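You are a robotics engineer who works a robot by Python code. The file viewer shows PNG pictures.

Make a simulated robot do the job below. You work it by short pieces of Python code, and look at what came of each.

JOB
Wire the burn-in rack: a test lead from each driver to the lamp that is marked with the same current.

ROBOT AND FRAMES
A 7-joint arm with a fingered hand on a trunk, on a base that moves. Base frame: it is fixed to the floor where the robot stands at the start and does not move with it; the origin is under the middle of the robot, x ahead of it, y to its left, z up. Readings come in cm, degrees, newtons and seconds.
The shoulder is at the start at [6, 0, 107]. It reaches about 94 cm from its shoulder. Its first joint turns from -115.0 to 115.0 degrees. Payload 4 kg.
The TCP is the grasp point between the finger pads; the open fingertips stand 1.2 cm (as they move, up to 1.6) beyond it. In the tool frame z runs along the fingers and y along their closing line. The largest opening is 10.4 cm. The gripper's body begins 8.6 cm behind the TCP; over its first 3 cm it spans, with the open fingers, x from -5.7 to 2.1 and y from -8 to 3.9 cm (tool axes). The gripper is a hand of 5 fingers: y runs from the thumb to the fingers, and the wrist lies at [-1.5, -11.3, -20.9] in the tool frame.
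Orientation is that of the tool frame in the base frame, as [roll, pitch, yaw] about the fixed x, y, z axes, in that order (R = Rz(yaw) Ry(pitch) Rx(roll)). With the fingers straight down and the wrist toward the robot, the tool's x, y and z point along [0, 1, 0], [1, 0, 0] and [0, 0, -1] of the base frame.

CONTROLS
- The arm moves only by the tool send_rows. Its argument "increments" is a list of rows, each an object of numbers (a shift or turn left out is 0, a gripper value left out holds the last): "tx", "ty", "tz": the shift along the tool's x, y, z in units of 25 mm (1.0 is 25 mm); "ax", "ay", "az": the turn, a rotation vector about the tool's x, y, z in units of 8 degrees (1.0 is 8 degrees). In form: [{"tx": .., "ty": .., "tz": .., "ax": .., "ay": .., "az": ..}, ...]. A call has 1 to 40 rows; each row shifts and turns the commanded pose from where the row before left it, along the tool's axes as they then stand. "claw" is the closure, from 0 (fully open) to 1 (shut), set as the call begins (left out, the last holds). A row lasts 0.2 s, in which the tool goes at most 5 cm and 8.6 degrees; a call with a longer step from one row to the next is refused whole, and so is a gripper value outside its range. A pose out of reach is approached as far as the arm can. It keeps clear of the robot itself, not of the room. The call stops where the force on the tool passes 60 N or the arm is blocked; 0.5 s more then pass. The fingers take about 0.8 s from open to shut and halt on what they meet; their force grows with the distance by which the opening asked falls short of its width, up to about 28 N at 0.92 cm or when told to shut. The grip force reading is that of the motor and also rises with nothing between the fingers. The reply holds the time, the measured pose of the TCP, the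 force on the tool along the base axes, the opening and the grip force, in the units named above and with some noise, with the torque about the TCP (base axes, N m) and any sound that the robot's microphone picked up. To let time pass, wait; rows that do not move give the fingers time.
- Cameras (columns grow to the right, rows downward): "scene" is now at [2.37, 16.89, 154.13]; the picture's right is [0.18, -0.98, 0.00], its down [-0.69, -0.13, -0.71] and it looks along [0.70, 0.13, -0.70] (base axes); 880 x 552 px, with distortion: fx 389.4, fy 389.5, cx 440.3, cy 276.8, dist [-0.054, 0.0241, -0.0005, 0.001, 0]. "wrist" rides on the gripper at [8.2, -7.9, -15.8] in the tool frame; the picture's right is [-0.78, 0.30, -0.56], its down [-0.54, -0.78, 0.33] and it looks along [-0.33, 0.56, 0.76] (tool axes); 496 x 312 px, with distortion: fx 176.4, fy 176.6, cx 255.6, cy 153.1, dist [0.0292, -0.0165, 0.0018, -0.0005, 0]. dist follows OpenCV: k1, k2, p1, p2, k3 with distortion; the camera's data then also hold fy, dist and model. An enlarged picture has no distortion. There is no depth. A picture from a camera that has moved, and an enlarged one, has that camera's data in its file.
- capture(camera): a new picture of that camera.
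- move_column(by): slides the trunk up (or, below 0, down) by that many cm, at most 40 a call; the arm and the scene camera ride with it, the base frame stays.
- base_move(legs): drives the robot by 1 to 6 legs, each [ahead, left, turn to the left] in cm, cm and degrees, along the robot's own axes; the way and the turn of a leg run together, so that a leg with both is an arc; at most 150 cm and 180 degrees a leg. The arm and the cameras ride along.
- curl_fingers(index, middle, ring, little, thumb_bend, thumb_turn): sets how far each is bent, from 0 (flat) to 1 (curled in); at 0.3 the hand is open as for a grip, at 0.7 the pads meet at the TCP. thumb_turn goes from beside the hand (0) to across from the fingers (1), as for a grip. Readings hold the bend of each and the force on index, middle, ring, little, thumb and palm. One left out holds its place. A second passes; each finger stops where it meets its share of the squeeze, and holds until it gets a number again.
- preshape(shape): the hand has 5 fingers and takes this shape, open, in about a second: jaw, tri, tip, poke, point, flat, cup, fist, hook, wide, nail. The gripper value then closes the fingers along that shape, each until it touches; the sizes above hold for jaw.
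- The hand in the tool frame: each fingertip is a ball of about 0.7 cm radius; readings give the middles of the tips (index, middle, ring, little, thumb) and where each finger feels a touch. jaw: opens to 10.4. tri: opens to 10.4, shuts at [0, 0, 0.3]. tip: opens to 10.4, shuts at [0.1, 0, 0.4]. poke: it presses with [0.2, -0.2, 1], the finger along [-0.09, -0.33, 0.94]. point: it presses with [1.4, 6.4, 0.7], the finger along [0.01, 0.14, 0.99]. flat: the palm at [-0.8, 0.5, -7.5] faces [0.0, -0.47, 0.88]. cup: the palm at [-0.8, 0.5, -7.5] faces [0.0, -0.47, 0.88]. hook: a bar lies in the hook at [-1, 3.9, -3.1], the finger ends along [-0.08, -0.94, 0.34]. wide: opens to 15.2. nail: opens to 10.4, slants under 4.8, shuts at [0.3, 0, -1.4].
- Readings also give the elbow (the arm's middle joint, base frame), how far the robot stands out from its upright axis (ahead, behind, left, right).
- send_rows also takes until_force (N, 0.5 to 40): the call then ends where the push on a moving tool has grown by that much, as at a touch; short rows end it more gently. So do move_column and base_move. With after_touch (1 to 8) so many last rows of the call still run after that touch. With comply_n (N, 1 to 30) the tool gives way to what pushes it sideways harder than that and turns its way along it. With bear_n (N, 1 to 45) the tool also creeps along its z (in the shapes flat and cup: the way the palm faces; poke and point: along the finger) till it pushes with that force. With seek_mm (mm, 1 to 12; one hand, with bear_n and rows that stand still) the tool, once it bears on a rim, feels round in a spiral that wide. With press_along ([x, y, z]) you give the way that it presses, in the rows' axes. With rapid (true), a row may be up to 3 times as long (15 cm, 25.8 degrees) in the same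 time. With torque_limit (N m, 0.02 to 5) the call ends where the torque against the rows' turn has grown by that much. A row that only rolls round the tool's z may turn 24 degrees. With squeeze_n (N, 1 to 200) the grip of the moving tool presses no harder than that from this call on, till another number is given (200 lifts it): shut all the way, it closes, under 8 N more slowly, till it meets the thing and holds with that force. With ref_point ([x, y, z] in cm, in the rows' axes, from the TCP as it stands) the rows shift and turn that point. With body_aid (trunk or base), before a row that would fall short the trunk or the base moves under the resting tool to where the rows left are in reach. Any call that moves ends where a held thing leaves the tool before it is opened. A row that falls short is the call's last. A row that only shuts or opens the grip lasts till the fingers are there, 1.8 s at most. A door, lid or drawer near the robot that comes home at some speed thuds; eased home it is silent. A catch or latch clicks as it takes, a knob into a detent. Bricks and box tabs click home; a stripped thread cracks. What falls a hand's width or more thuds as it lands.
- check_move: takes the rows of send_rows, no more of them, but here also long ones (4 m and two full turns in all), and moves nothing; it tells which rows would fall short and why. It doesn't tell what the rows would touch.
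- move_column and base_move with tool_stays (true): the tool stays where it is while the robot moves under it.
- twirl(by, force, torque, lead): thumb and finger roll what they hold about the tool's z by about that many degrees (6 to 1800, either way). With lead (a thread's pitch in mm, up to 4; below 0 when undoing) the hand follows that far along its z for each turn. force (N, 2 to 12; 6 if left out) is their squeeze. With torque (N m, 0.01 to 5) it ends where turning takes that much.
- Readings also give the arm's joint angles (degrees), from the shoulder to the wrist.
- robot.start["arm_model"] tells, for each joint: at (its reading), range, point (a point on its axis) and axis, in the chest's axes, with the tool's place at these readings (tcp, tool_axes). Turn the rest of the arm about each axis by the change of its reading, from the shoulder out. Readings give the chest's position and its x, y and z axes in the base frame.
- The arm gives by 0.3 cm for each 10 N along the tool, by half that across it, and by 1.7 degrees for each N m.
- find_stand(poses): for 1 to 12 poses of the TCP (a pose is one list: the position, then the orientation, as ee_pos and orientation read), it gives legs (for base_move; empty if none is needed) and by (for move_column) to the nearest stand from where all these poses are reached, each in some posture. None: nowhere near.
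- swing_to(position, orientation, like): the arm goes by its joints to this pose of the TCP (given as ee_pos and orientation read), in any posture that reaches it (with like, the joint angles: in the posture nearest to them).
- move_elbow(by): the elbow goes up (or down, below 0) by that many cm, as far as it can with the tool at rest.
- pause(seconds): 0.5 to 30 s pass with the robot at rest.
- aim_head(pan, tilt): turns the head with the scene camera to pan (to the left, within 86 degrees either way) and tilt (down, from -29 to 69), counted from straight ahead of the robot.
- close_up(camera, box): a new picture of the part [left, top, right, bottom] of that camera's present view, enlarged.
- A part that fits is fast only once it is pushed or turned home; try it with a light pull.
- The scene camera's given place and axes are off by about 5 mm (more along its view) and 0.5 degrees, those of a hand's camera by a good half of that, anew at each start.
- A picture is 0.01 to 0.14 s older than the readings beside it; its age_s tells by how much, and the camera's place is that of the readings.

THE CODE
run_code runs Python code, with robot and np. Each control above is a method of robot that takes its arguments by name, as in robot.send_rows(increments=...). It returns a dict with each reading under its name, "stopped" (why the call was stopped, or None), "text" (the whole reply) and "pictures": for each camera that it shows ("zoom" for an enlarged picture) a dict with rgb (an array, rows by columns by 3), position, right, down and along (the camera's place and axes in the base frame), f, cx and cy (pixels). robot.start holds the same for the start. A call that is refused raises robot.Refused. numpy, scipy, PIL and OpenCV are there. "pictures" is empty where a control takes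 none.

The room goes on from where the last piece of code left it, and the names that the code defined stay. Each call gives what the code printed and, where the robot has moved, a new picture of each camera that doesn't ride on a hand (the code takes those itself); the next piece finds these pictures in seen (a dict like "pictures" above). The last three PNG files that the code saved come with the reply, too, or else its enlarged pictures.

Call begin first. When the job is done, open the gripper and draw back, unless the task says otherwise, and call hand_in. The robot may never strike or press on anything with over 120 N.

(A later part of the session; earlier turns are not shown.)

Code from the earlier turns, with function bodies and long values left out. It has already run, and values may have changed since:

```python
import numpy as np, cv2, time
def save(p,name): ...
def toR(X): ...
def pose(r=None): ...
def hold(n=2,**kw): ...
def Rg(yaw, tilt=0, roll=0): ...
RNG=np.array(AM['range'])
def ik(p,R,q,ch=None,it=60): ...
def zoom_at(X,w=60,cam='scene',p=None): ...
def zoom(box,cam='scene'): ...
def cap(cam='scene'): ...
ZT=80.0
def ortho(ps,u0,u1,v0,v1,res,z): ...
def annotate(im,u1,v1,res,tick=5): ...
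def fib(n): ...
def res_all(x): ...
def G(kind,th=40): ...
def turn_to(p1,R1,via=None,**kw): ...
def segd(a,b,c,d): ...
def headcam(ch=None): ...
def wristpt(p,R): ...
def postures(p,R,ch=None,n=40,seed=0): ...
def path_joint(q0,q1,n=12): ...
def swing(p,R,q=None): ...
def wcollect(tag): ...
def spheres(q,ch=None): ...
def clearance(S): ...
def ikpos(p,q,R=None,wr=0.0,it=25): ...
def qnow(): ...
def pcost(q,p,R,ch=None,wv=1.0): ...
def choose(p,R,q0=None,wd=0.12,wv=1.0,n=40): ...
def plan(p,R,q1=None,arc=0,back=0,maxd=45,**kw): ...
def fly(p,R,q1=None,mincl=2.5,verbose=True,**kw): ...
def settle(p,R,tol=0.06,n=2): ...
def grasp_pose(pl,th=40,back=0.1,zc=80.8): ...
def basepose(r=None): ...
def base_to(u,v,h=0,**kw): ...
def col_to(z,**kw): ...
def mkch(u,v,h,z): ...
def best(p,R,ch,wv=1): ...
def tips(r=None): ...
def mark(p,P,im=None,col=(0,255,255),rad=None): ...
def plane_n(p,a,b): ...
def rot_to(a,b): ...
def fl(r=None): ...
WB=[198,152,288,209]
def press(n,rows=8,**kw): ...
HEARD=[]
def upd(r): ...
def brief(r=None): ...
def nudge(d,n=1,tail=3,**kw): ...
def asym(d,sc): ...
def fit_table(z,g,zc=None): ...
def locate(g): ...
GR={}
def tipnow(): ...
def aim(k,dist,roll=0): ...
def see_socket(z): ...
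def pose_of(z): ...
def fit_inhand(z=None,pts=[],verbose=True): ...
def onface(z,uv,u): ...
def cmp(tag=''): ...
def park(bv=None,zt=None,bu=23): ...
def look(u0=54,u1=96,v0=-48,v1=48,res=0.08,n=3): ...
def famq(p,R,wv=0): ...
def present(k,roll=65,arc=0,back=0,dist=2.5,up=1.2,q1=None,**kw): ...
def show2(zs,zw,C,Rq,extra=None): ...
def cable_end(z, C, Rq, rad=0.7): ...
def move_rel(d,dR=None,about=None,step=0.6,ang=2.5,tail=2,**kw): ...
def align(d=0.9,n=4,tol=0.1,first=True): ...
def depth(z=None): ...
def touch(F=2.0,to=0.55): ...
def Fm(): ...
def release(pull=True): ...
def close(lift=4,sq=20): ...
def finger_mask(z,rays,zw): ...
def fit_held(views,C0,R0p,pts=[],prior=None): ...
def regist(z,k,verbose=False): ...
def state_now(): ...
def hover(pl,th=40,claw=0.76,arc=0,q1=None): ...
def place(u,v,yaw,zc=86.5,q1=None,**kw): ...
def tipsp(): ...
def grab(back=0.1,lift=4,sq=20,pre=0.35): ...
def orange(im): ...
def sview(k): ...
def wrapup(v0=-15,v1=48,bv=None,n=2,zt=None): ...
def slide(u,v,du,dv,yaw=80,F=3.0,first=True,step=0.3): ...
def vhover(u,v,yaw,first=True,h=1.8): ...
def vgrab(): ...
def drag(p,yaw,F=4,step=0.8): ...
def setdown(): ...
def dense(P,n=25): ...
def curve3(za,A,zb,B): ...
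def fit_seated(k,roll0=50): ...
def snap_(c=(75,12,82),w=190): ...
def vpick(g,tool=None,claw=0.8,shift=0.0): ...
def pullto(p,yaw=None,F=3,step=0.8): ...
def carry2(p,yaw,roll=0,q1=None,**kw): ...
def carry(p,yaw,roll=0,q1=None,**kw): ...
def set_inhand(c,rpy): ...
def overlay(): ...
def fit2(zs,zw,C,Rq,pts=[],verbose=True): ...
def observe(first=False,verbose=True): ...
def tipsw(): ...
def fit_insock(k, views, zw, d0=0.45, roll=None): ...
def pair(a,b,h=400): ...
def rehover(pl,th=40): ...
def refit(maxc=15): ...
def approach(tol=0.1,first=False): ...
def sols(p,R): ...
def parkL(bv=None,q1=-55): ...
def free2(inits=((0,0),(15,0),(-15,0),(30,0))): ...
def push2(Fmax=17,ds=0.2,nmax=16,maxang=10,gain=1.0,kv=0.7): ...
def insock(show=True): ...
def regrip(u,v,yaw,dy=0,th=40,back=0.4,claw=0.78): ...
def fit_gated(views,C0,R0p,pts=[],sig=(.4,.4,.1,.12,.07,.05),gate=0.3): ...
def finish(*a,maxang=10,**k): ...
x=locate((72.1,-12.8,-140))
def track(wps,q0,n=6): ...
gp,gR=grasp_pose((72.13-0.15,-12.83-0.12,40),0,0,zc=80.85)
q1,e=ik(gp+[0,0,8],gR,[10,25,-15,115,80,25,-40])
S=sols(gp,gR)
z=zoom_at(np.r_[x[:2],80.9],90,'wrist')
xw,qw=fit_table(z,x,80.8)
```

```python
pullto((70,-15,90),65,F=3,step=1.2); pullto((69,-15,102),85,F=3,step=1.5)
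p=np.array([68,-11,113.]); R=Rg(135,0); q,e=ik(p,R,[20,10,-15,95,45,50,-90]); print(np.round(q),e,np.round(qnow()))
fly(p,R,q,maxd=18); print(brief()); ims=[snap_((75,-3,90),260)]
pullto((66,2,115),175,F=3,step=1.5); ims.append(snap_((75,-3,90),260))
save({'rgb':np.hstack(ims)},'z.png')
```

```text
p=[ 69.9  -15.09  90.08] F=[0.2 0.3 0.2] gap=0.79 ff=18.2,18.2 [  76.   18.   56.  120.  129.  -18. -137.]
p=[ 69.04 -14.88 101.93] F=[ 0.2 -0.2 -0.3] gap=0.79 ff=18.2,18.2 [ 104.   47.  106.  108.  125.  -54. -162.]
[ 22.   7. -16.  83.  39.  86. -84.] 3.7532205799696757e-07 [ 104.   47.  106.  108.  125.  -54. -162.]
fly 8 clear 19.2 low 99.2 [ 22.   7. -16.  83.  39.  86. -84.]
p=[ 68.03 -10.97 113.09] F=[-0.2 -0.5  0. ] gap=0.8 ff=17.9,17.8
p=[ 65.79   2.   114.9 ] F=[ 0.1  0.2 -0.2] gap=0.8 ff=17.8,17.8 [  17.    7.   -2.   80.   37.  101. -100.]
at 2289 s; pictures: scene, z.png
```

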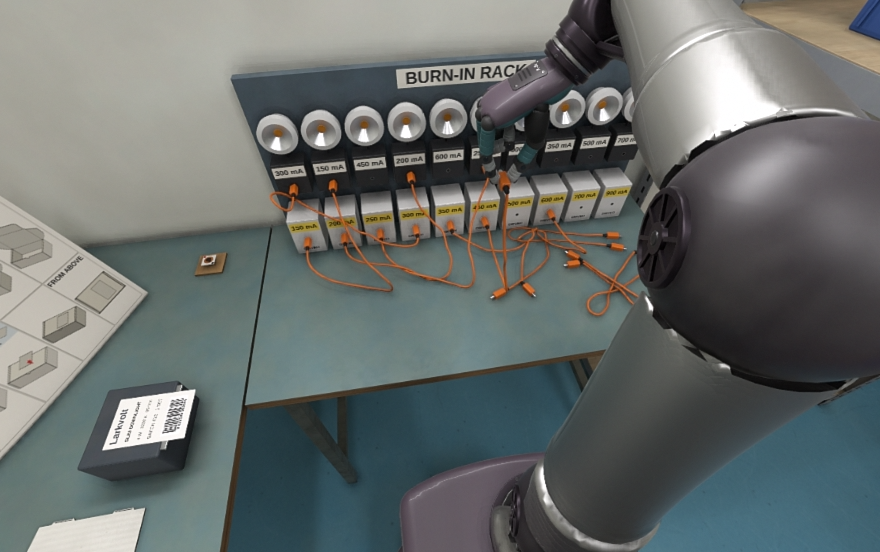

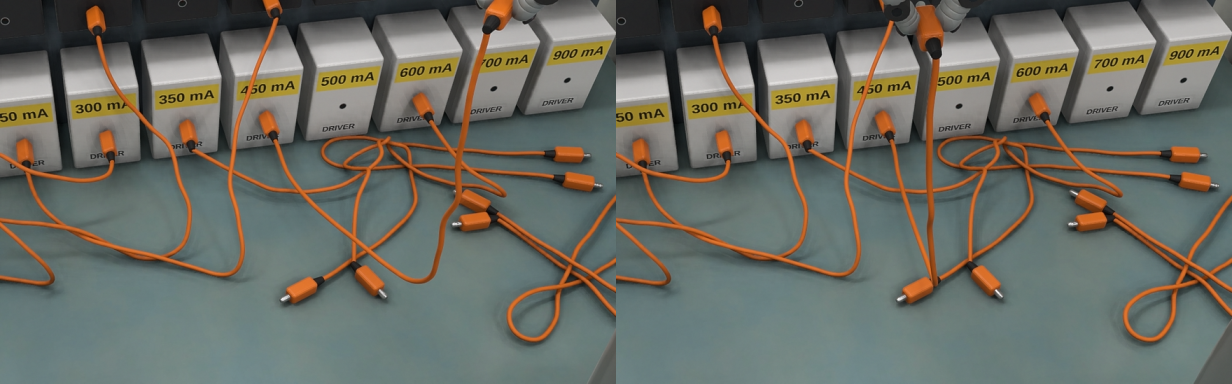

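```python
pullto((65,18,108),200,F=3,step=1.5); pullto((65,27,96),220,F=3,step=1.5); pullto((67.5,27,84),228,F=3,step=1.5); setdown(); park(); look(54,94,-20,40,0.07,2)
```

```text
p=[ 65.16  17.93 108.  ] F=[-0.2 -0.1 -0.5] gap=0.8 ff=18.0,18.0 [  -1.   11.    6.   87.   35.   91. -105.]
p=[65.02 27.05 95.87] F=[ 0.  -0.2 -0.4] gap=0.75 ff=17.5,17.8 [  -9.   26.   14.   89.   30.   80. -116.]
p=[67.68 26.77 83.93] F=[ 0.2 -0.  -0.3] gap=0.75 ff=18.4,18.4 [ -11.   41.   13.   87.   25.   72. -128.]
down p=[67.44 27.01 81.24] F=[0.4 0.2 0.2] gap=0.78 ff=18.8,18.7
at 2327 s; pictures: scene, map.png
```

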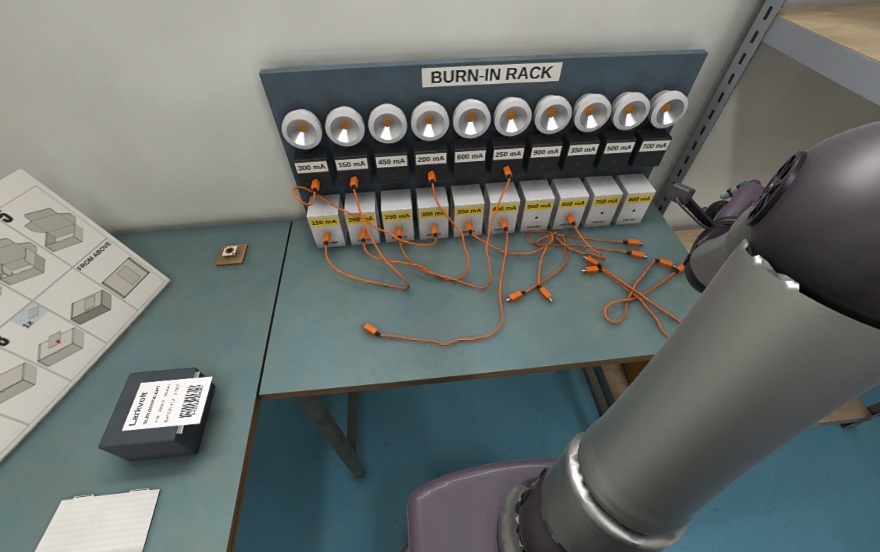

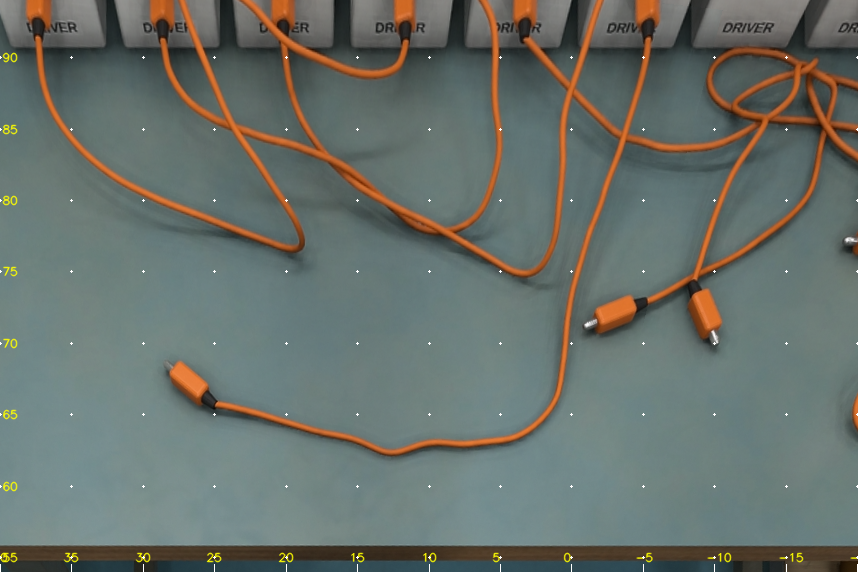

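```python
print(base_to(18,0)); x=locate((67.3,26.9,48)); hover(x,40,claw=0.78); grab(back=0.35); refit()
carry2((68,22,94),30,15); carry2((72,8,101),10,50); print(base_to(23,16)); refit(8)
upd(robot.aim_head(pan=-4,tilt=48)); save(zoom_at(np.array([80,12,88.]),260),'z.png')
present(12,62,mincl=2,dist=3.0,up=0.5); print(approach())
```

```text
[18.22 -0.16  0.05]
locate [67.14 26.74 49.87] 0.84
fly 2 clear 8.9 low 88.9 [-11.  23.  35. 122.  78. -44.  -1.]
wrist fit [67.01 26.82 50.4 ] 0.64 d [-0.13  0.08  0.52] [-14.  35.  32. 123.  63. -50.  14.]
touch p=[66.74 26.2  81.33] F=[-0.3 -0.2  2.5] gap=2.16 ff=0.1,2.4
pre p=[66.75 26.33 81.15] F=[0.1 0.1 4. ] gap=2.51 ff=0.0,4.1 [ 0.32 -1.55 -0.19  0.23  1.9  -0.18]
closed p=[66.71 26.27 80.96] F=[-0.5  0.7  2.3] gap=1.38 ff=16.0,18.4
in hand [ 0.73  0.12 -0.59] rpy [-3.  0.  7.] cost 5 mid [ 0.39  0.2  -0.06] lag [ 0.07 -0.04  0.08]
[ 0.5  -0.91 -0.01  0.28  1.31 -0.1 ]
in hand [ 0.73  0.16 -0.66] rpy [-1. -0.  5.] cost 3 mid [ 0.24  0.15 -0.15] lag [ 0.14 -0.09 -0.12]
lifted p=[66.7  26.1  85.23] F=[-0.3 -0.1  0.1] gap=1.38 ff=6.9,6.8 [ 0.2  -1.01 -0.2   0.28  1.31 -0.1 ]
in hand [ 0.72  0.17 -0.66] rpy [-2.  0.  5.] cost 3 mid [ 0.24  0.15 -0.15] lag [ 0.14 -0.09 -0.12]
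fly 3 clear 4.3 low 84.3 [ -4.  15.  36. 117. 112. -41. -13.]
p=[68.13 21.96 94.02] F=[ 0.8  1.  -0.3] gap=1.36 ff=6.3,6.2
fly 4 clear 13.0 low 93.0 [ 69.  40.  98. 111. 125. -50. -25.]
p=[ 72.04   7.96 101.03] F=[0.2 0.2 0.6] gap=1.34 ff=6.7,6.6
[22.99 16.51  0.15]
in hand [ 0.72  0.22 -0.61] rpy [-4. -0.  5.] cost 3 mid [ 0.29  0.27 -0.07] lag [-0.02 -0.19  0.05]
fly 1 clear 4.7 low 94.8 [ 54.  49.  77.  92. 129. -48. -25.]
p=[88.1  19.5  97.26] F=[-0.5  0.7 -0.3] gap=1.16 ff=9.8,9.8
hand [ 0.72  0.26 -0.57] [-2.  2.  5.] cost 39 [0.64, 0.59, -0.017] | tip-soc [-3.    0.03  0.46] axis [ 1.    0.03 -0.01]
hand [ 0.68  0.28 -0.55] [-1.  1.  5.] cost 16 [0.67, 0.93, -0.018] | tip-soc [-1.02  0.01  0.08] axis [ 1.    0.02 -0.02]
touch depth 0.08 stopped p=[91.36 19.41 96.81] F=[ 0.6  0.6 -0.5] gap=0.84 ff=7.6,7.2
True
at 2368 s; pictures: scene, g.png, z.png, w.png
```

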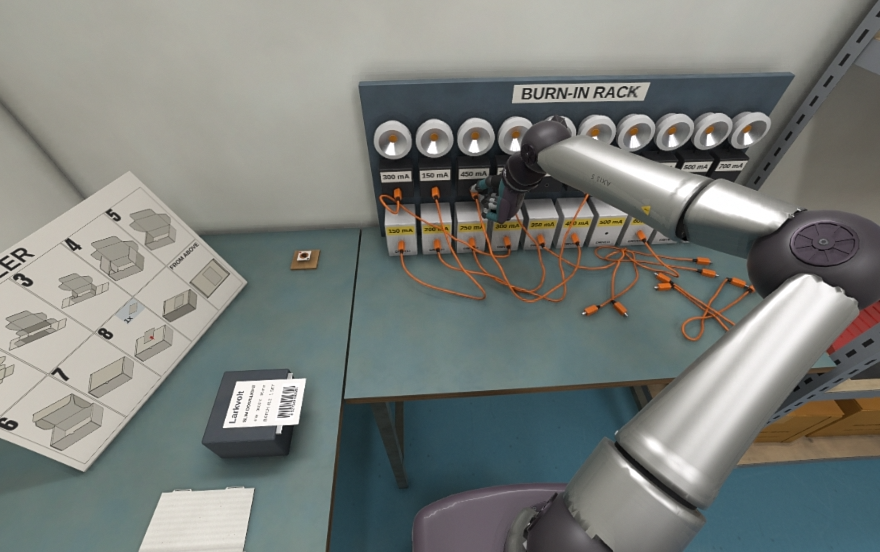

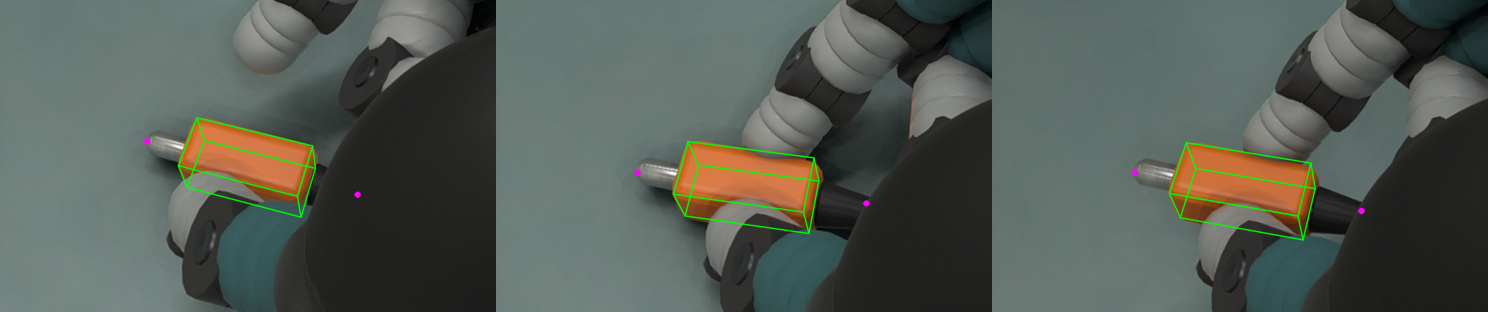

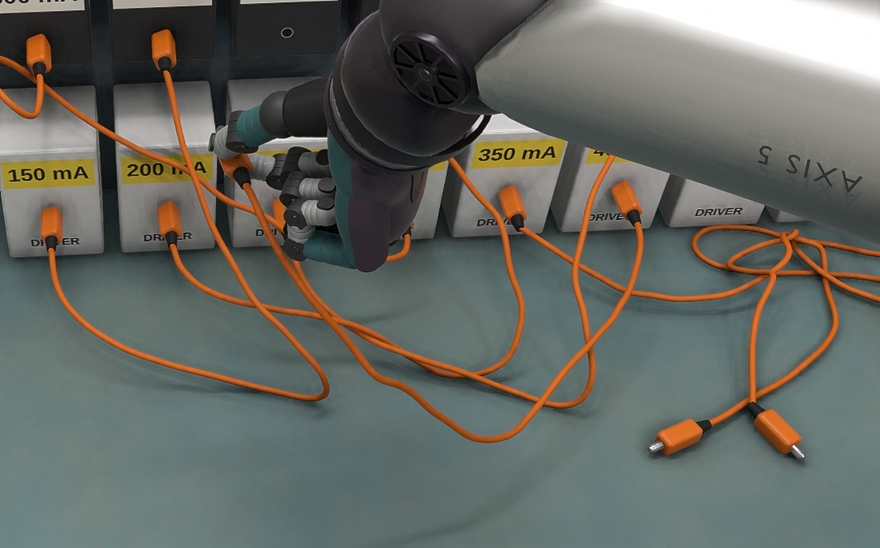

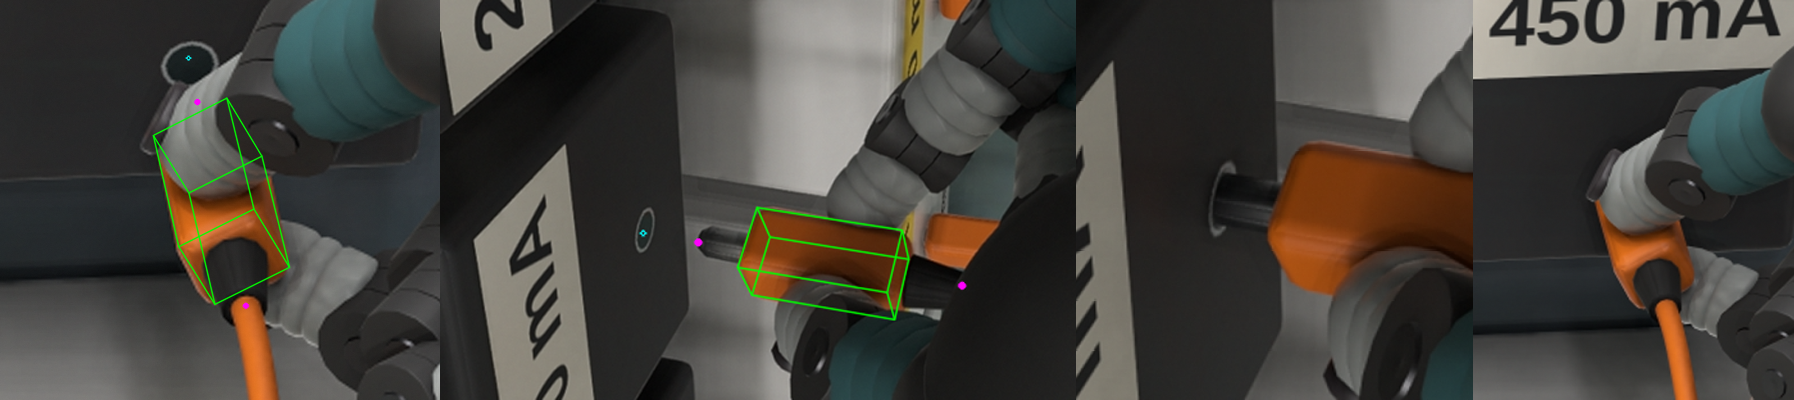

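```python
print(finish(-48,10,2,n=3,maxang=6))
```

```text
s 0.2 th 0 lat 0.00 0.00 | depth 0.40 tilt b 2 n 4 cost 36 | tips [-2.3 -2.3] F [-2.2 -0.5 -0.7] 
s 0.4 th 3 lat 0.04 0.06 | depth 0.43 tilt b -3 n -3 cost 32 | tips [-1.9 -2.1] F [-0.4 -2.  -0.3] 
s 0.6 th 6 lat -0.04 0.06 | depth 0.27 tilt b -4 n -2 cost 21 | tips [-2.2 -2.3] F [-2.2 -1.2  1.5] 
s 0.8 th 6 lat -0.15 0.06 | depth 0.34 tilt b -2 n 1 cost 13 | tips [-2.  -2.1] F [-4.2 -1.2  0.8] 
s 1.0 th 6 lat -0.20 0.06 | depth 0.50 tilt b 2 n 1 cost 14 | tips [-1.8 -1.9] F [-7.  -1.3  1.6] 
s 1.2 th 6 lat -0.14 0.06 | depth 0.48 tilt b 1 n 3 cost 15 | tips [-1.7 -1.8] F [-9.2 -2.1  1.1] 
HEARD 2376.4 snap
s 1.4 th 6 lat -0.14 0.06 | depth 0.88 tilt b 0 n 4 cost 15 | tips [-1.5 -1.6] F [-8.  -1.3  1.6] SNAP
extra depth 1.09 yaw 2 pitch 0 roll -5 cost 21 F [-12.   -0.5   1.7]
pull p=[92.13 19.36 96.83] F=[ 2.8  1.6 -0.2] gap=0.67 ff=17.7,18.5 depth 1.08
p=[ 88.8   17.59 102.28] F=[ 0.5 -0.1 -0.5] gap=2.83 ff=0.1,0.1
base [23.21  1.64  0.35]
True
at 2395 s; pictures: scene, p.png, map.png
```

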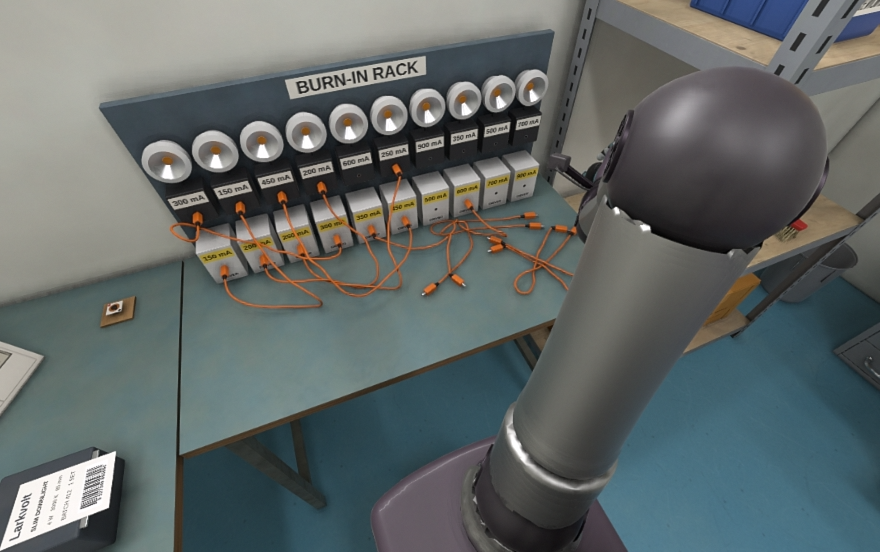

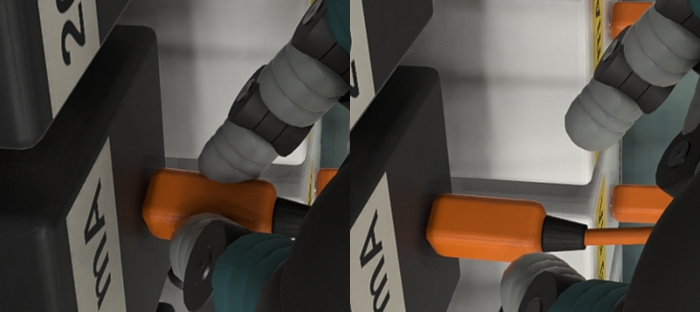

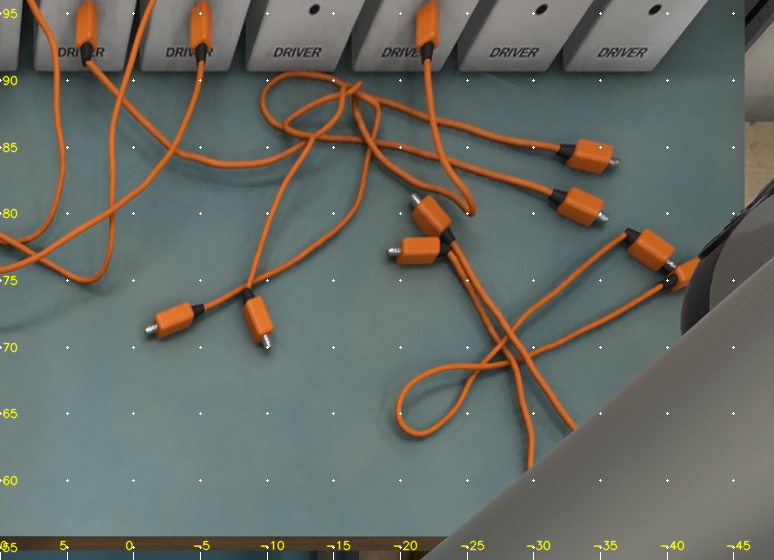

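```python
print(base_to(23,-6))
ps=[]
for p,yw in (([80,-27,99],150),([80,-33,101],110)):
    p=np.array(p,float); R=Rg(yw,0); q,e=ik(p,R,qnow()); q=q if (e<1e-3 and ps) else famq(p,R); fly(p,R,q); hold(2)
    ps+=[cap('wrist')]+[zoom_at(np.array(c,float),130,'wrist') for c in ([62,-33,80],[66,-24,80],[75,-39,80],[78,-24,80],[70,-29,80])]
ims=[annotate(ortho(ps[i:i+6],55,88,-46,-16,0.04,ZT+0.3),88,-16,0.04) for i in (0,6)]
save({'rgb':np.hstack(ims)},'w.png')
```

```text
[22.41 -5.97  0.15]
fly 4 clear 0.4 low 97.6 [  28.   40.  -13.   61. -135.  -87.   77.]
Traceback (most recent call last):
  File "code223", line 4, in <module>
    p=np.array(p,float); R=Rg(yw,0); q,e=ik(p,R,qnow()); q=q if (e<1e-3 and ps) else famq(p,R); fly(p,R,q); hold(2)
                                                                                                ~~~^^^^^^^
  File "code20", line 53, in fly
    if cl<mincl: raise Exception('path too close')
                 ^^^^^^^^^^^^^^^^^^^^^^^^^^^^^^^^^
Exception: path too close
at 2397 s; pictures: scene
```

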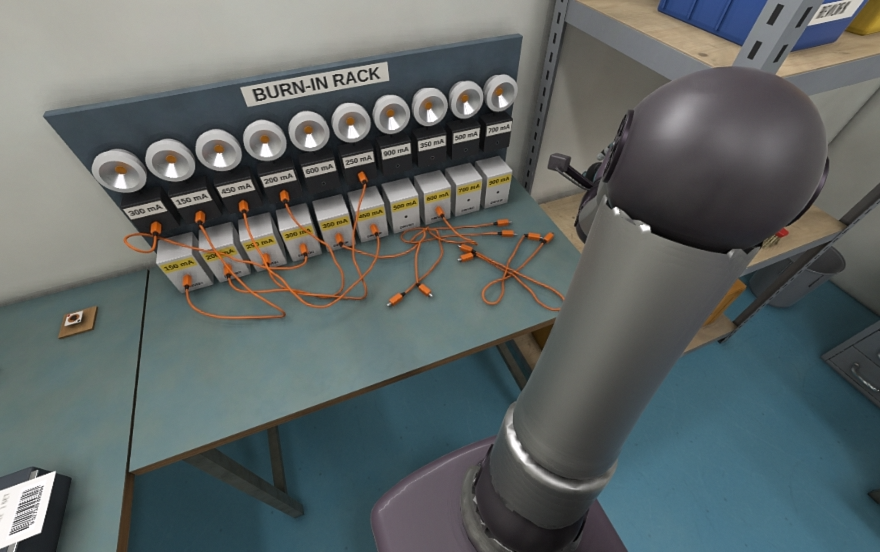

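```python
print(brief(),np.round(clearance(spheres(qnow())),1),HEARD[-2:])
z=zoom_at(np.array([70,-29,81]),150); save(z,'z.png')
print(base_to(23,2), clearance(spheres(qnow())).min())
```

```text
p=[ 72.2  -44.73 102.04] F=[-0.3 -0.5  0.4] gap=2.83 ff=0.1,0.1 [ 3.2  1.9  6.2  1.3  0.3  3.1  2.8  6.8  9.9 12.8 17.7 16.8 17.1 20.6 24.4 28.3 32.3 31.7 37.4 34.9] [(2226.8, 'snap'), (2376.4, 'snap')]
[23.21  2.24  0.25] 8.580710950453977
at 2398 s; pictures: scene, z.png
```

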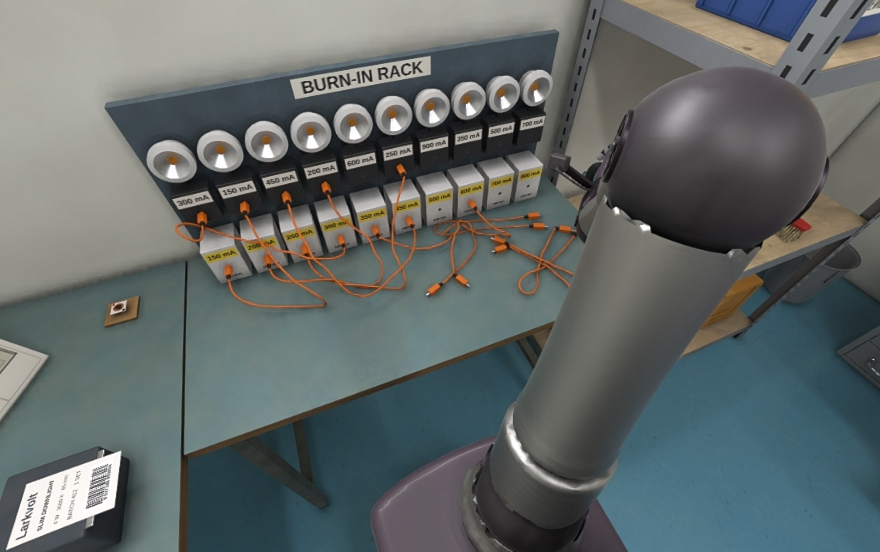

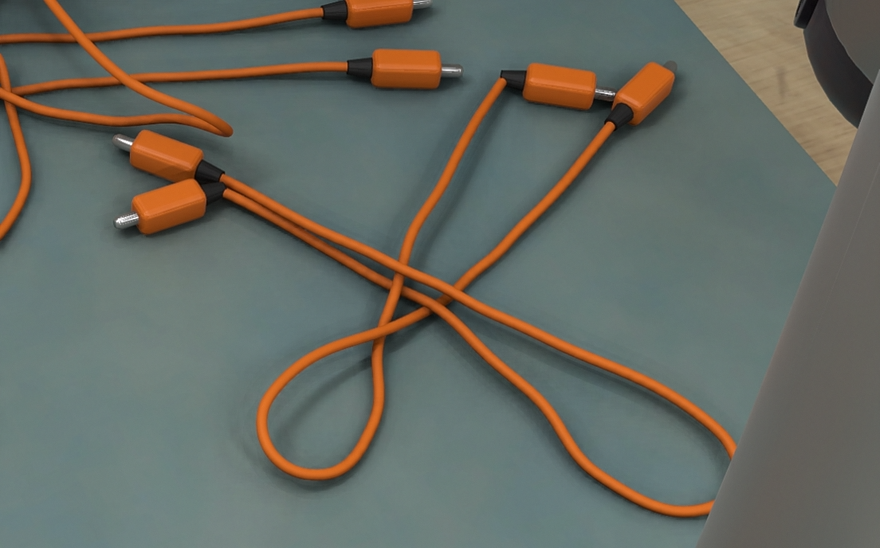

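```python
im=ortho([z],62,84,-36,-16,0.035,ZT+0.8)
hold(3,claw=0.8); vhover(72.4,-26.8,33,h=2.0)
zw=zoom_at(np.array([73,-26.5,81]),170,'wrist'); b=ortho([zw],62,84,-36,-16,0.035,ZT+0.8)
save({'rgb':np.hstack([annotate(im,84,-16,0.035),annotate(b,84,-16,0.035)])},'w.png'); print(toR(z['position']),toR(zw['position']))
```

```text
fly 3 clear 7.8 low 87.8 [  65.   29.   43.  105.  110.  -37. -100.]
[ 24.37   6.24 145.08] [ 74.37 -16.66  98.66]
at 2407 s; pictures: scene, w.png
```

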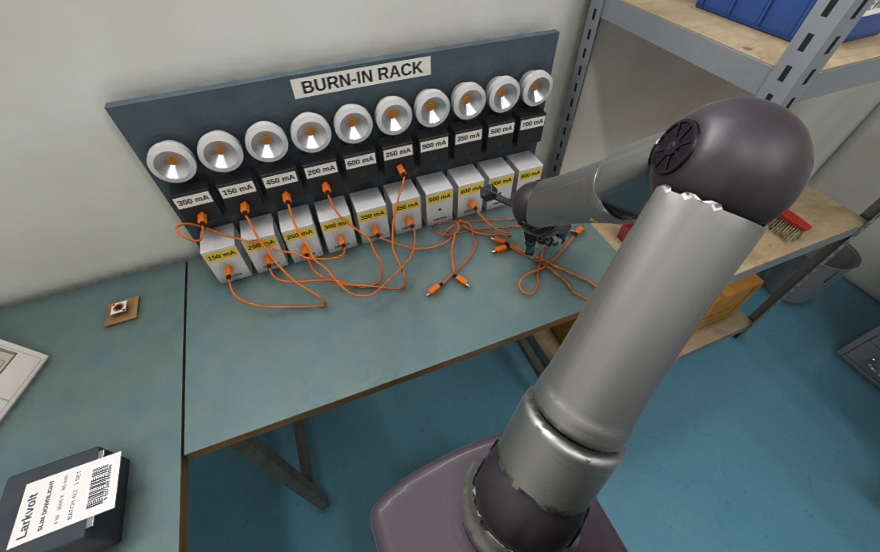

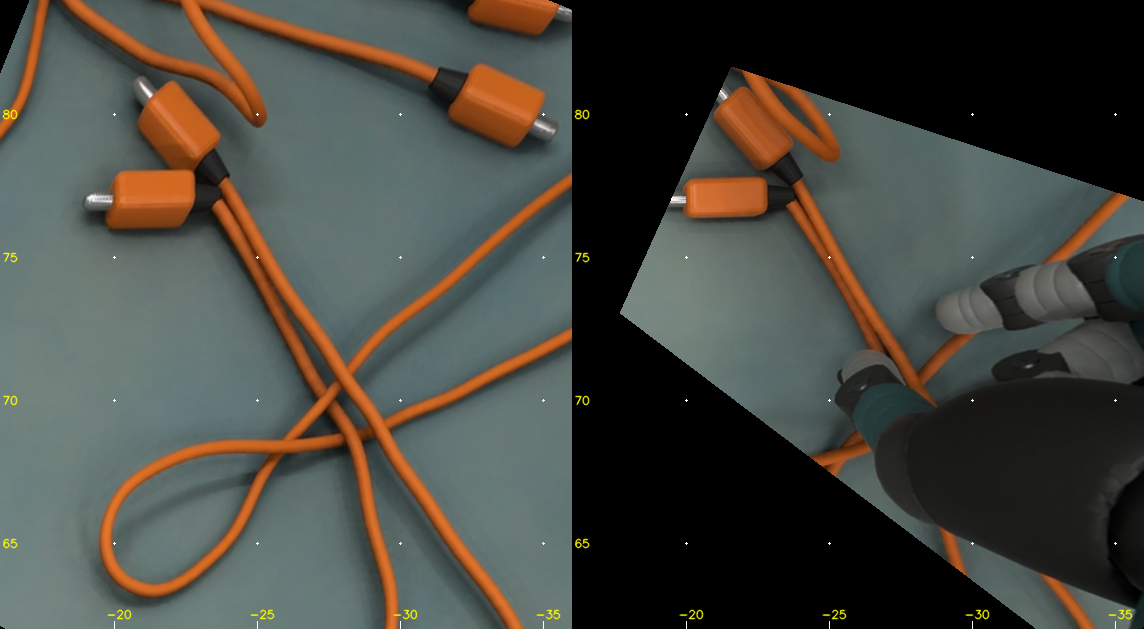

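```python
nudge([0,0,2],n=2,tail=0); hold(3,claw=0.85); vhover(66.6,-31.1,35,first=False,h=2.0)
a=zoom_at(np.array([67,-30.5,81]),130,'wrist')
r=nudge([0,0,-1.2],n=4,tail=0,until_force=3); r=nudge([0,0,-1.2],n=10,tail=0,until_force=3); hold(2); print('touch',brief())
hold(7,claw=1.0,squeeze_n=8); print(brief(),tipsp().ravel()); b=zoom_at(np.array([67,-30.5,81]),130,'wrist')
nudge([0,0,3],n=5,tail=2); print(brief()); c=zoom_at(np.array([67,-30.5,83]),130,'wrist')
save({'rgb':np.hstack([a['rgb'],b['rgb'],c['rgb']])},'w.png')
```

```text
touch p=[ 66.6  -31.21  81.3 ] F=[-0.2 -0.   0.2] gap=1.68 ff=0.0,0.0
p=[ 66.75 -31.2   81.31] F=[-0.  -0.2  1.3] gap=0.0 ff=0.0,2.2 [ 0.23 -0.53 -0.43  0.03  0.79 -0.44]
p=[ 66.52 -31.24  84.1 ] F=[-0.3  0.1  0.1] gap=0.0 ff=0.1,0.1
at 2419 s; pictures: scene, w.png
```

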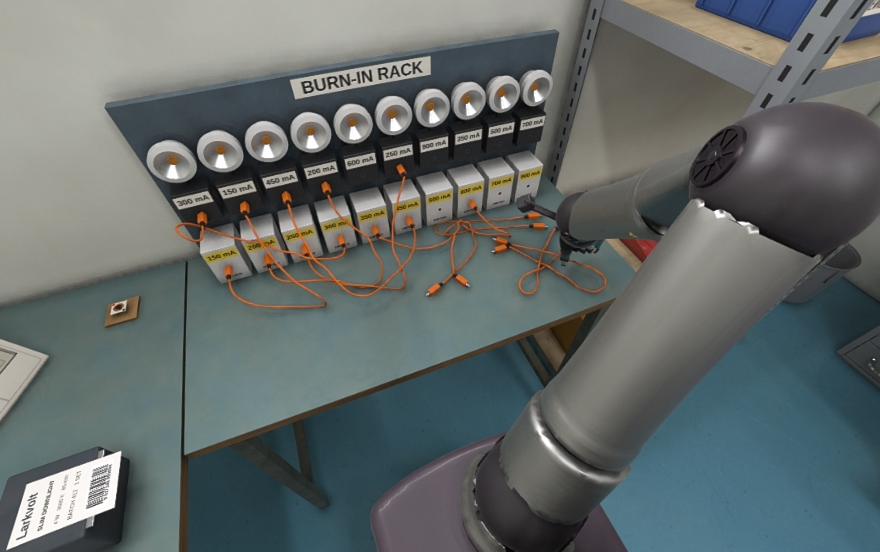

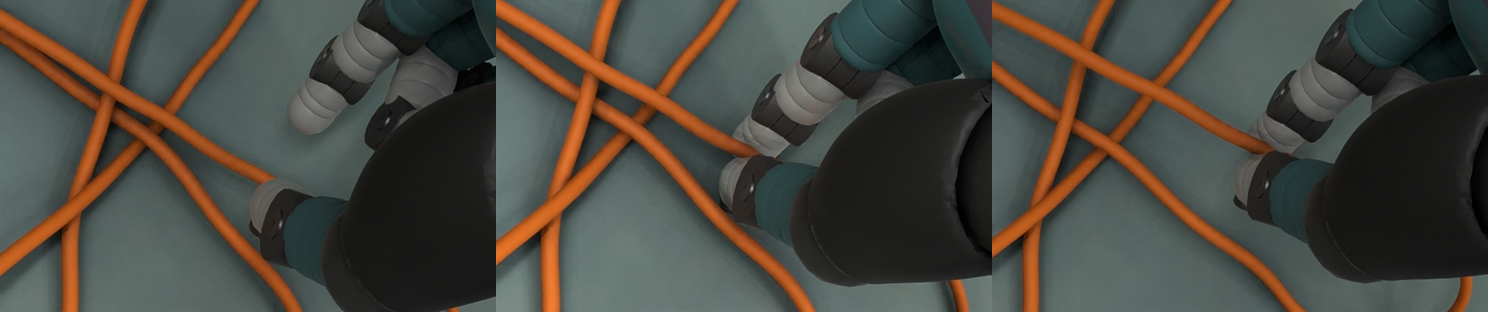

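```python
def liftsteps(pts,c=(69,-29,86),w=170,yaw=None):
    ims=[]
    for p in pts:
        R=pose()[1] if yaw is None else Rg(yaw,GR['th']); q,e=ik(np.array(p,float),R,qnow()); cl=clearance(spheres(q)).min(); print('cl %.1f'%cl,end=' ')
        if cl<3 or e>1e-3: break
        ok=pullto(p,yaw,F=2.2,step=1.0); ims.append(snap_(c,w))
        if not ok: break
    save({'rgb':np.hstack(ims[-3:])},'z.png')
upd(robot.aim_head(pan=-24,tilt=50))
liftsteps([(65,-32,91),(65,-33,97),(66,-33,103)],yaw=45)
```

```text
cl 9.7 p=[ 65.2  -31.71  91.05] F=[ 0.4 -0.   0.3] gap=0.0 ff=0.0,0.1 [  91.   25.   55.  110.  124.  -26. -135.]
cl 10.0 p=[ 64.88 -33.14  97.15] F=[0.1 0.2 0. ] gap=0.0 ff=0.1,0.0 [ 101.   24.   66.  104.  137.  -34. -149.]
cl 10.0 p=[ 66.12 -33.07 103.05] F=[ 0.  -0.  -0.2] gap=0.0 ff=0.0,0.0 [ 103.   22.   72.   97.  142.  -42. -153.]
at 2431 s; pictures: scene, z.png
```

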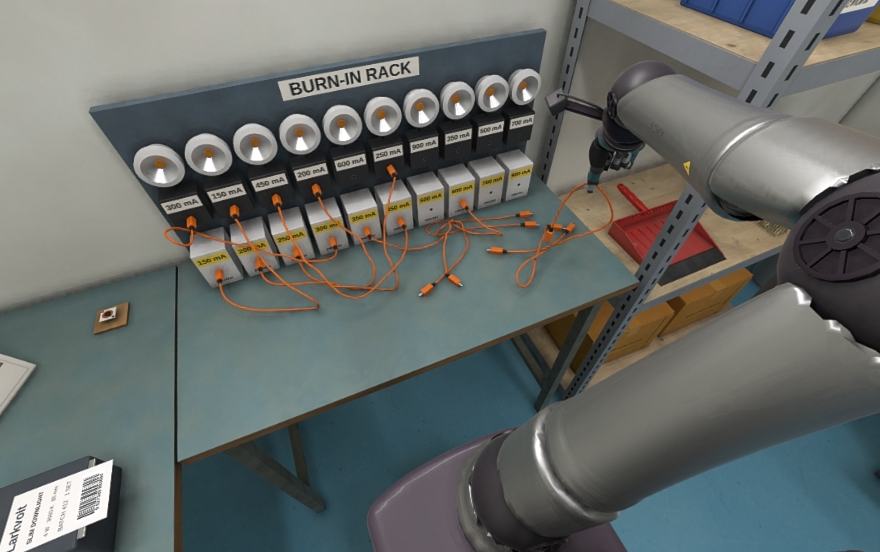

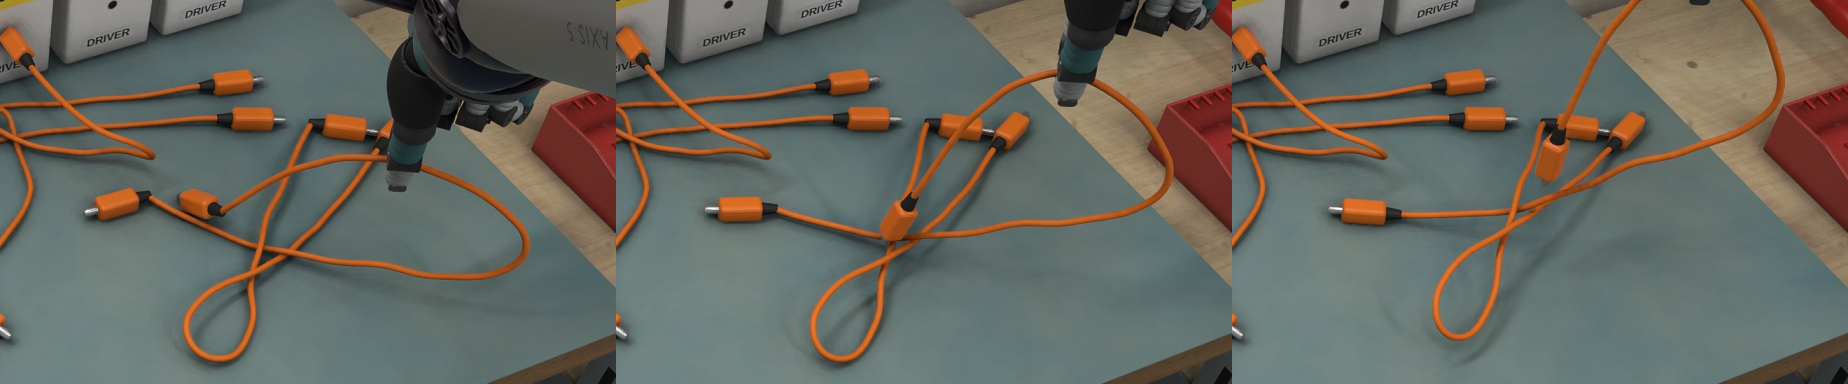

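```python
liftsteps([(67,-34,109),(68,-35,114),(68,-35,119)],c=(69,-29,90),w=190,yaw=35)
```

```text
cl 9.3 p=[ 66.77 -33.71 109.  ] F=[ 0.4  0.2 -0.3] gap=0.0 ff=0.0,0.0 [  97.   20.   70.   87.  141.  -54. -145.]
cl 8.3 p=[ 68.36 -35.04 114.05] F=[0.2 0.  0. ] gap=0.0 ff=0.0,0.0 [  90.   22.   67.   75.  140.  -63. -148.]
cl 8.3 p=[ 67.89 -35.17 118.84] F=[-0.   0.1 -0.8] gap=0.0 ff=0.0,0.0 [  89.   22.   68.   67.  141.  -70. -151.]
at 2441 s; pictures: scene, z.png
```

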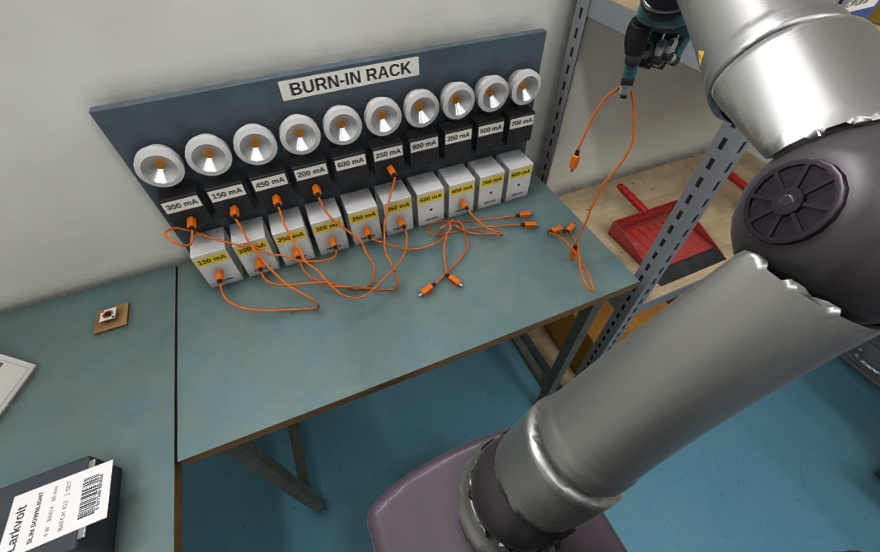

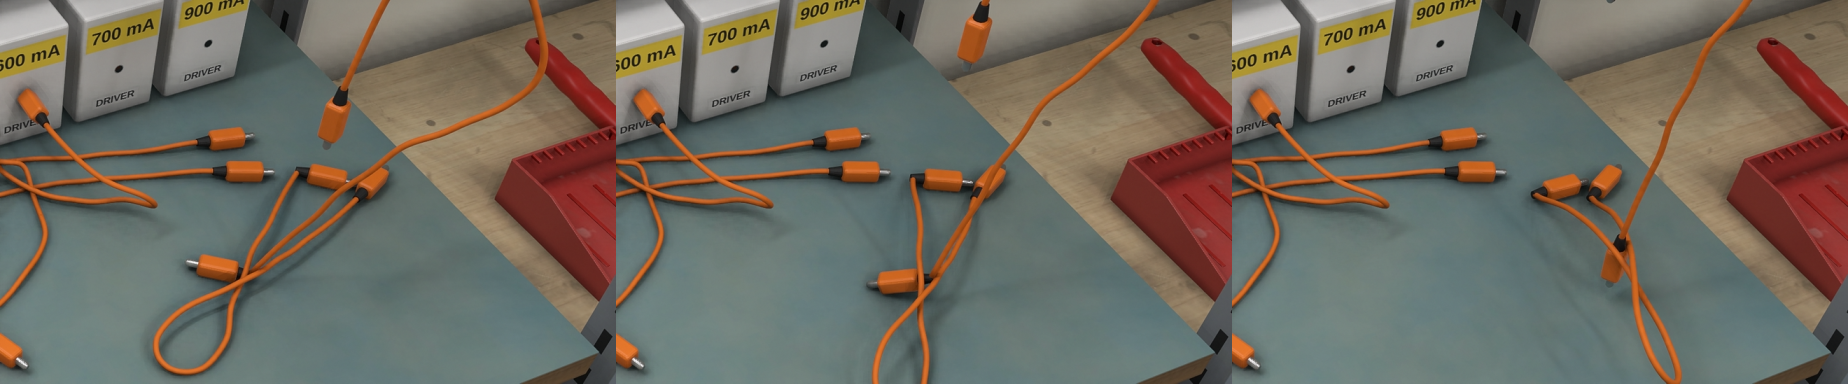

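```python
save(zoom_at(np.array([68,-34,85.]),85),'z.png')
```

```text
at 2441 s; pictures: z.png
```

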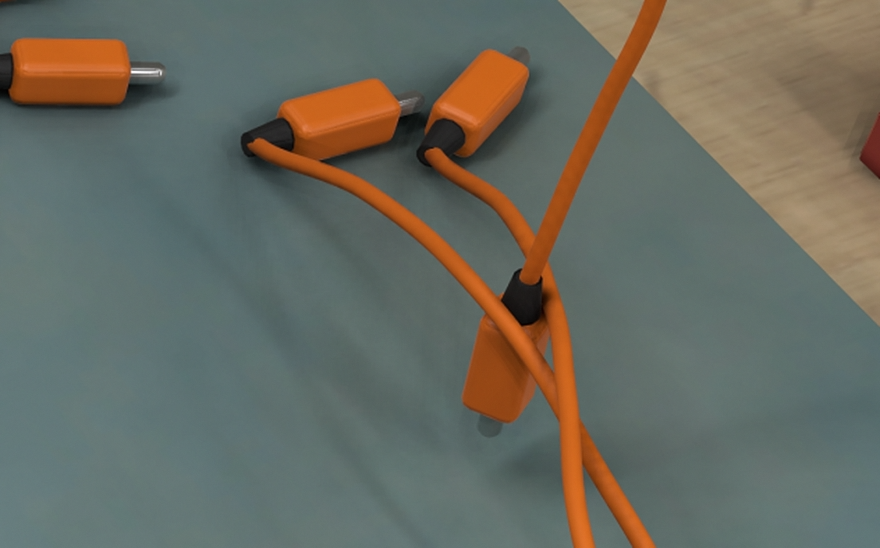

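```python
liftsteps([(72,-34,118.5),(75,-33,119),(75,-31,122)],c=(69,-31,87),w=160,yaw=35)
```

```text
cl 9.3 p=[ 71.73 -33.93 118.45] F=[ 0.2  0.1 -0.4] gap=0.0 ff=0.0,0.0 [  79.   26.   65.   62.  136.  -73. -147.]
cl 10.3 p=[ 75.03 -33.04 119.21] F=[ 0.1 -0.2 -0.4] gap=0.0 ff=0.1,0.0 [  70.   30.   62.   56.  131.  -77. -144.]
cl 12.3 p=[ 75.17 -30.89 121.96] F=[-0.1  0.1 -0.4] gap=0.0 ff=0.0,0.0 [  66.   28.   62.   52.  131.  -81. -144.]
at 2449 s; pictures: scene, z.png
```

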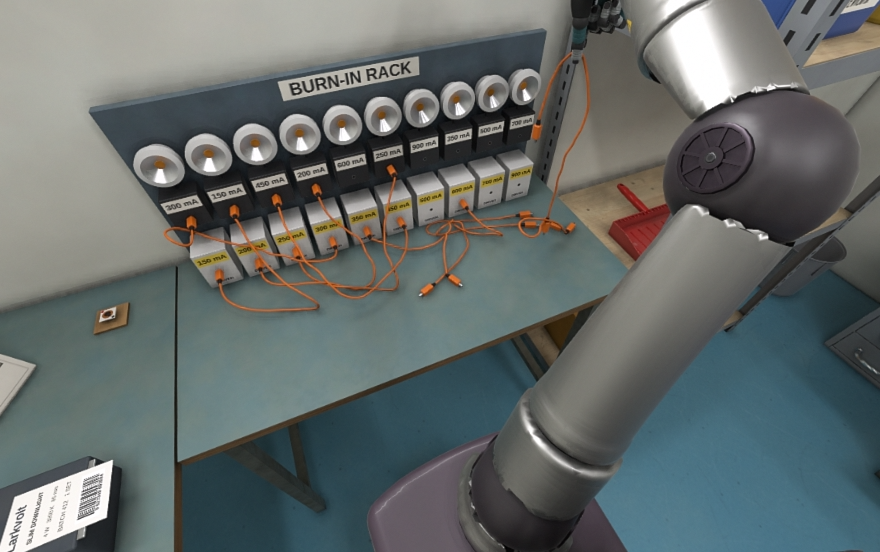

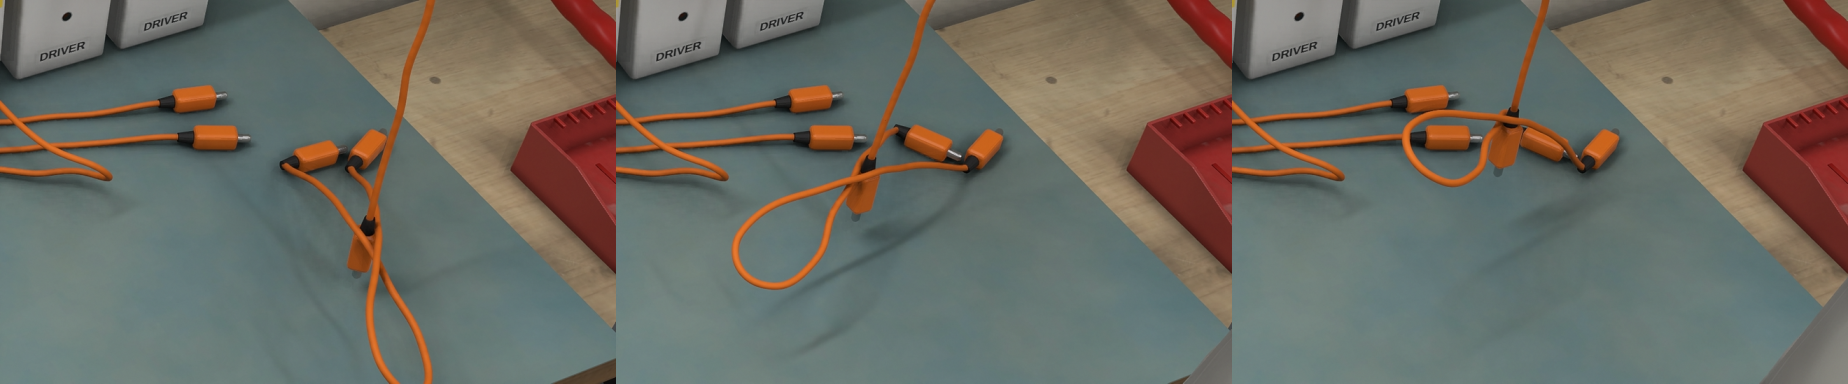

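```python
liftsteps([(70,-25,122),(67,-20,123),(67,-19,127)],c=(69,-26,87),w=170,yaw=35)
```

```text
cl 18.3 p=[ 69.74 -24.97 122.28] F=[-0.3  0.3 -0.1] gap=0.0 ff=0.0,0.1 [  86.   14.   71.   69.  145.  -76. -144.]
cl 22.8
at 2454 s; pictures: scene, z.png
```

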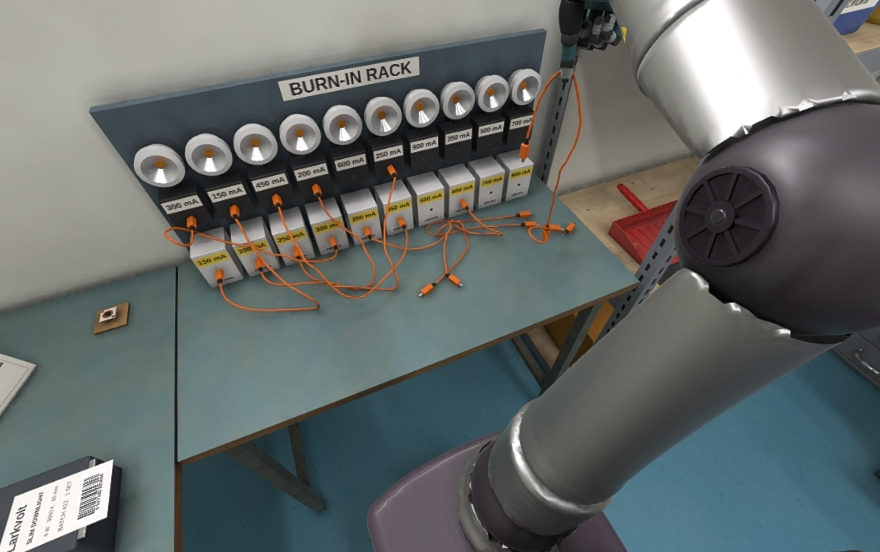

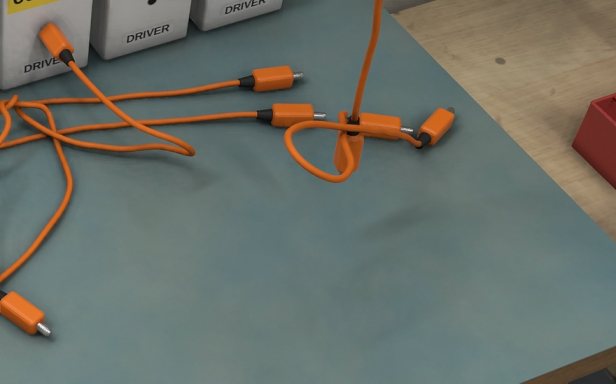

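```python
ims=[]
for p,yw in (((70,-18,123),15),((70,-13,124),10),((70,-14,128),10)):
    ok=pullto(p,yw,F=2.2,step=1.0); ims.append(snap_((70,-24,88),180))
    if not ok: break
save({'rgb':np.hstack(ims)},'z.png')
```

```text
p=[ 70.1  -17.93 122.87] F=[-0.1  0.4 -0.3] gap=0.0 ff=0.0,0.0 [  68.   12.   66.   68.  134.  -92. -116.]
p=[ 70.07 -13.1  123.83] F=[ 0.2  0.2 -0.4] gap=0.0 ff=0.1,0.0 [  58.   13.   65.   65.  130. -101. -106.]
p=[ 69.93 -14.04 128.1 ] F=[-0.1  0.1 -0.4] gap=0.0 ff=0.0,0.0 [  53.   16.   64.   55.  125. -107. -112.]
at 2465 s; pictures: scene, z.png
```

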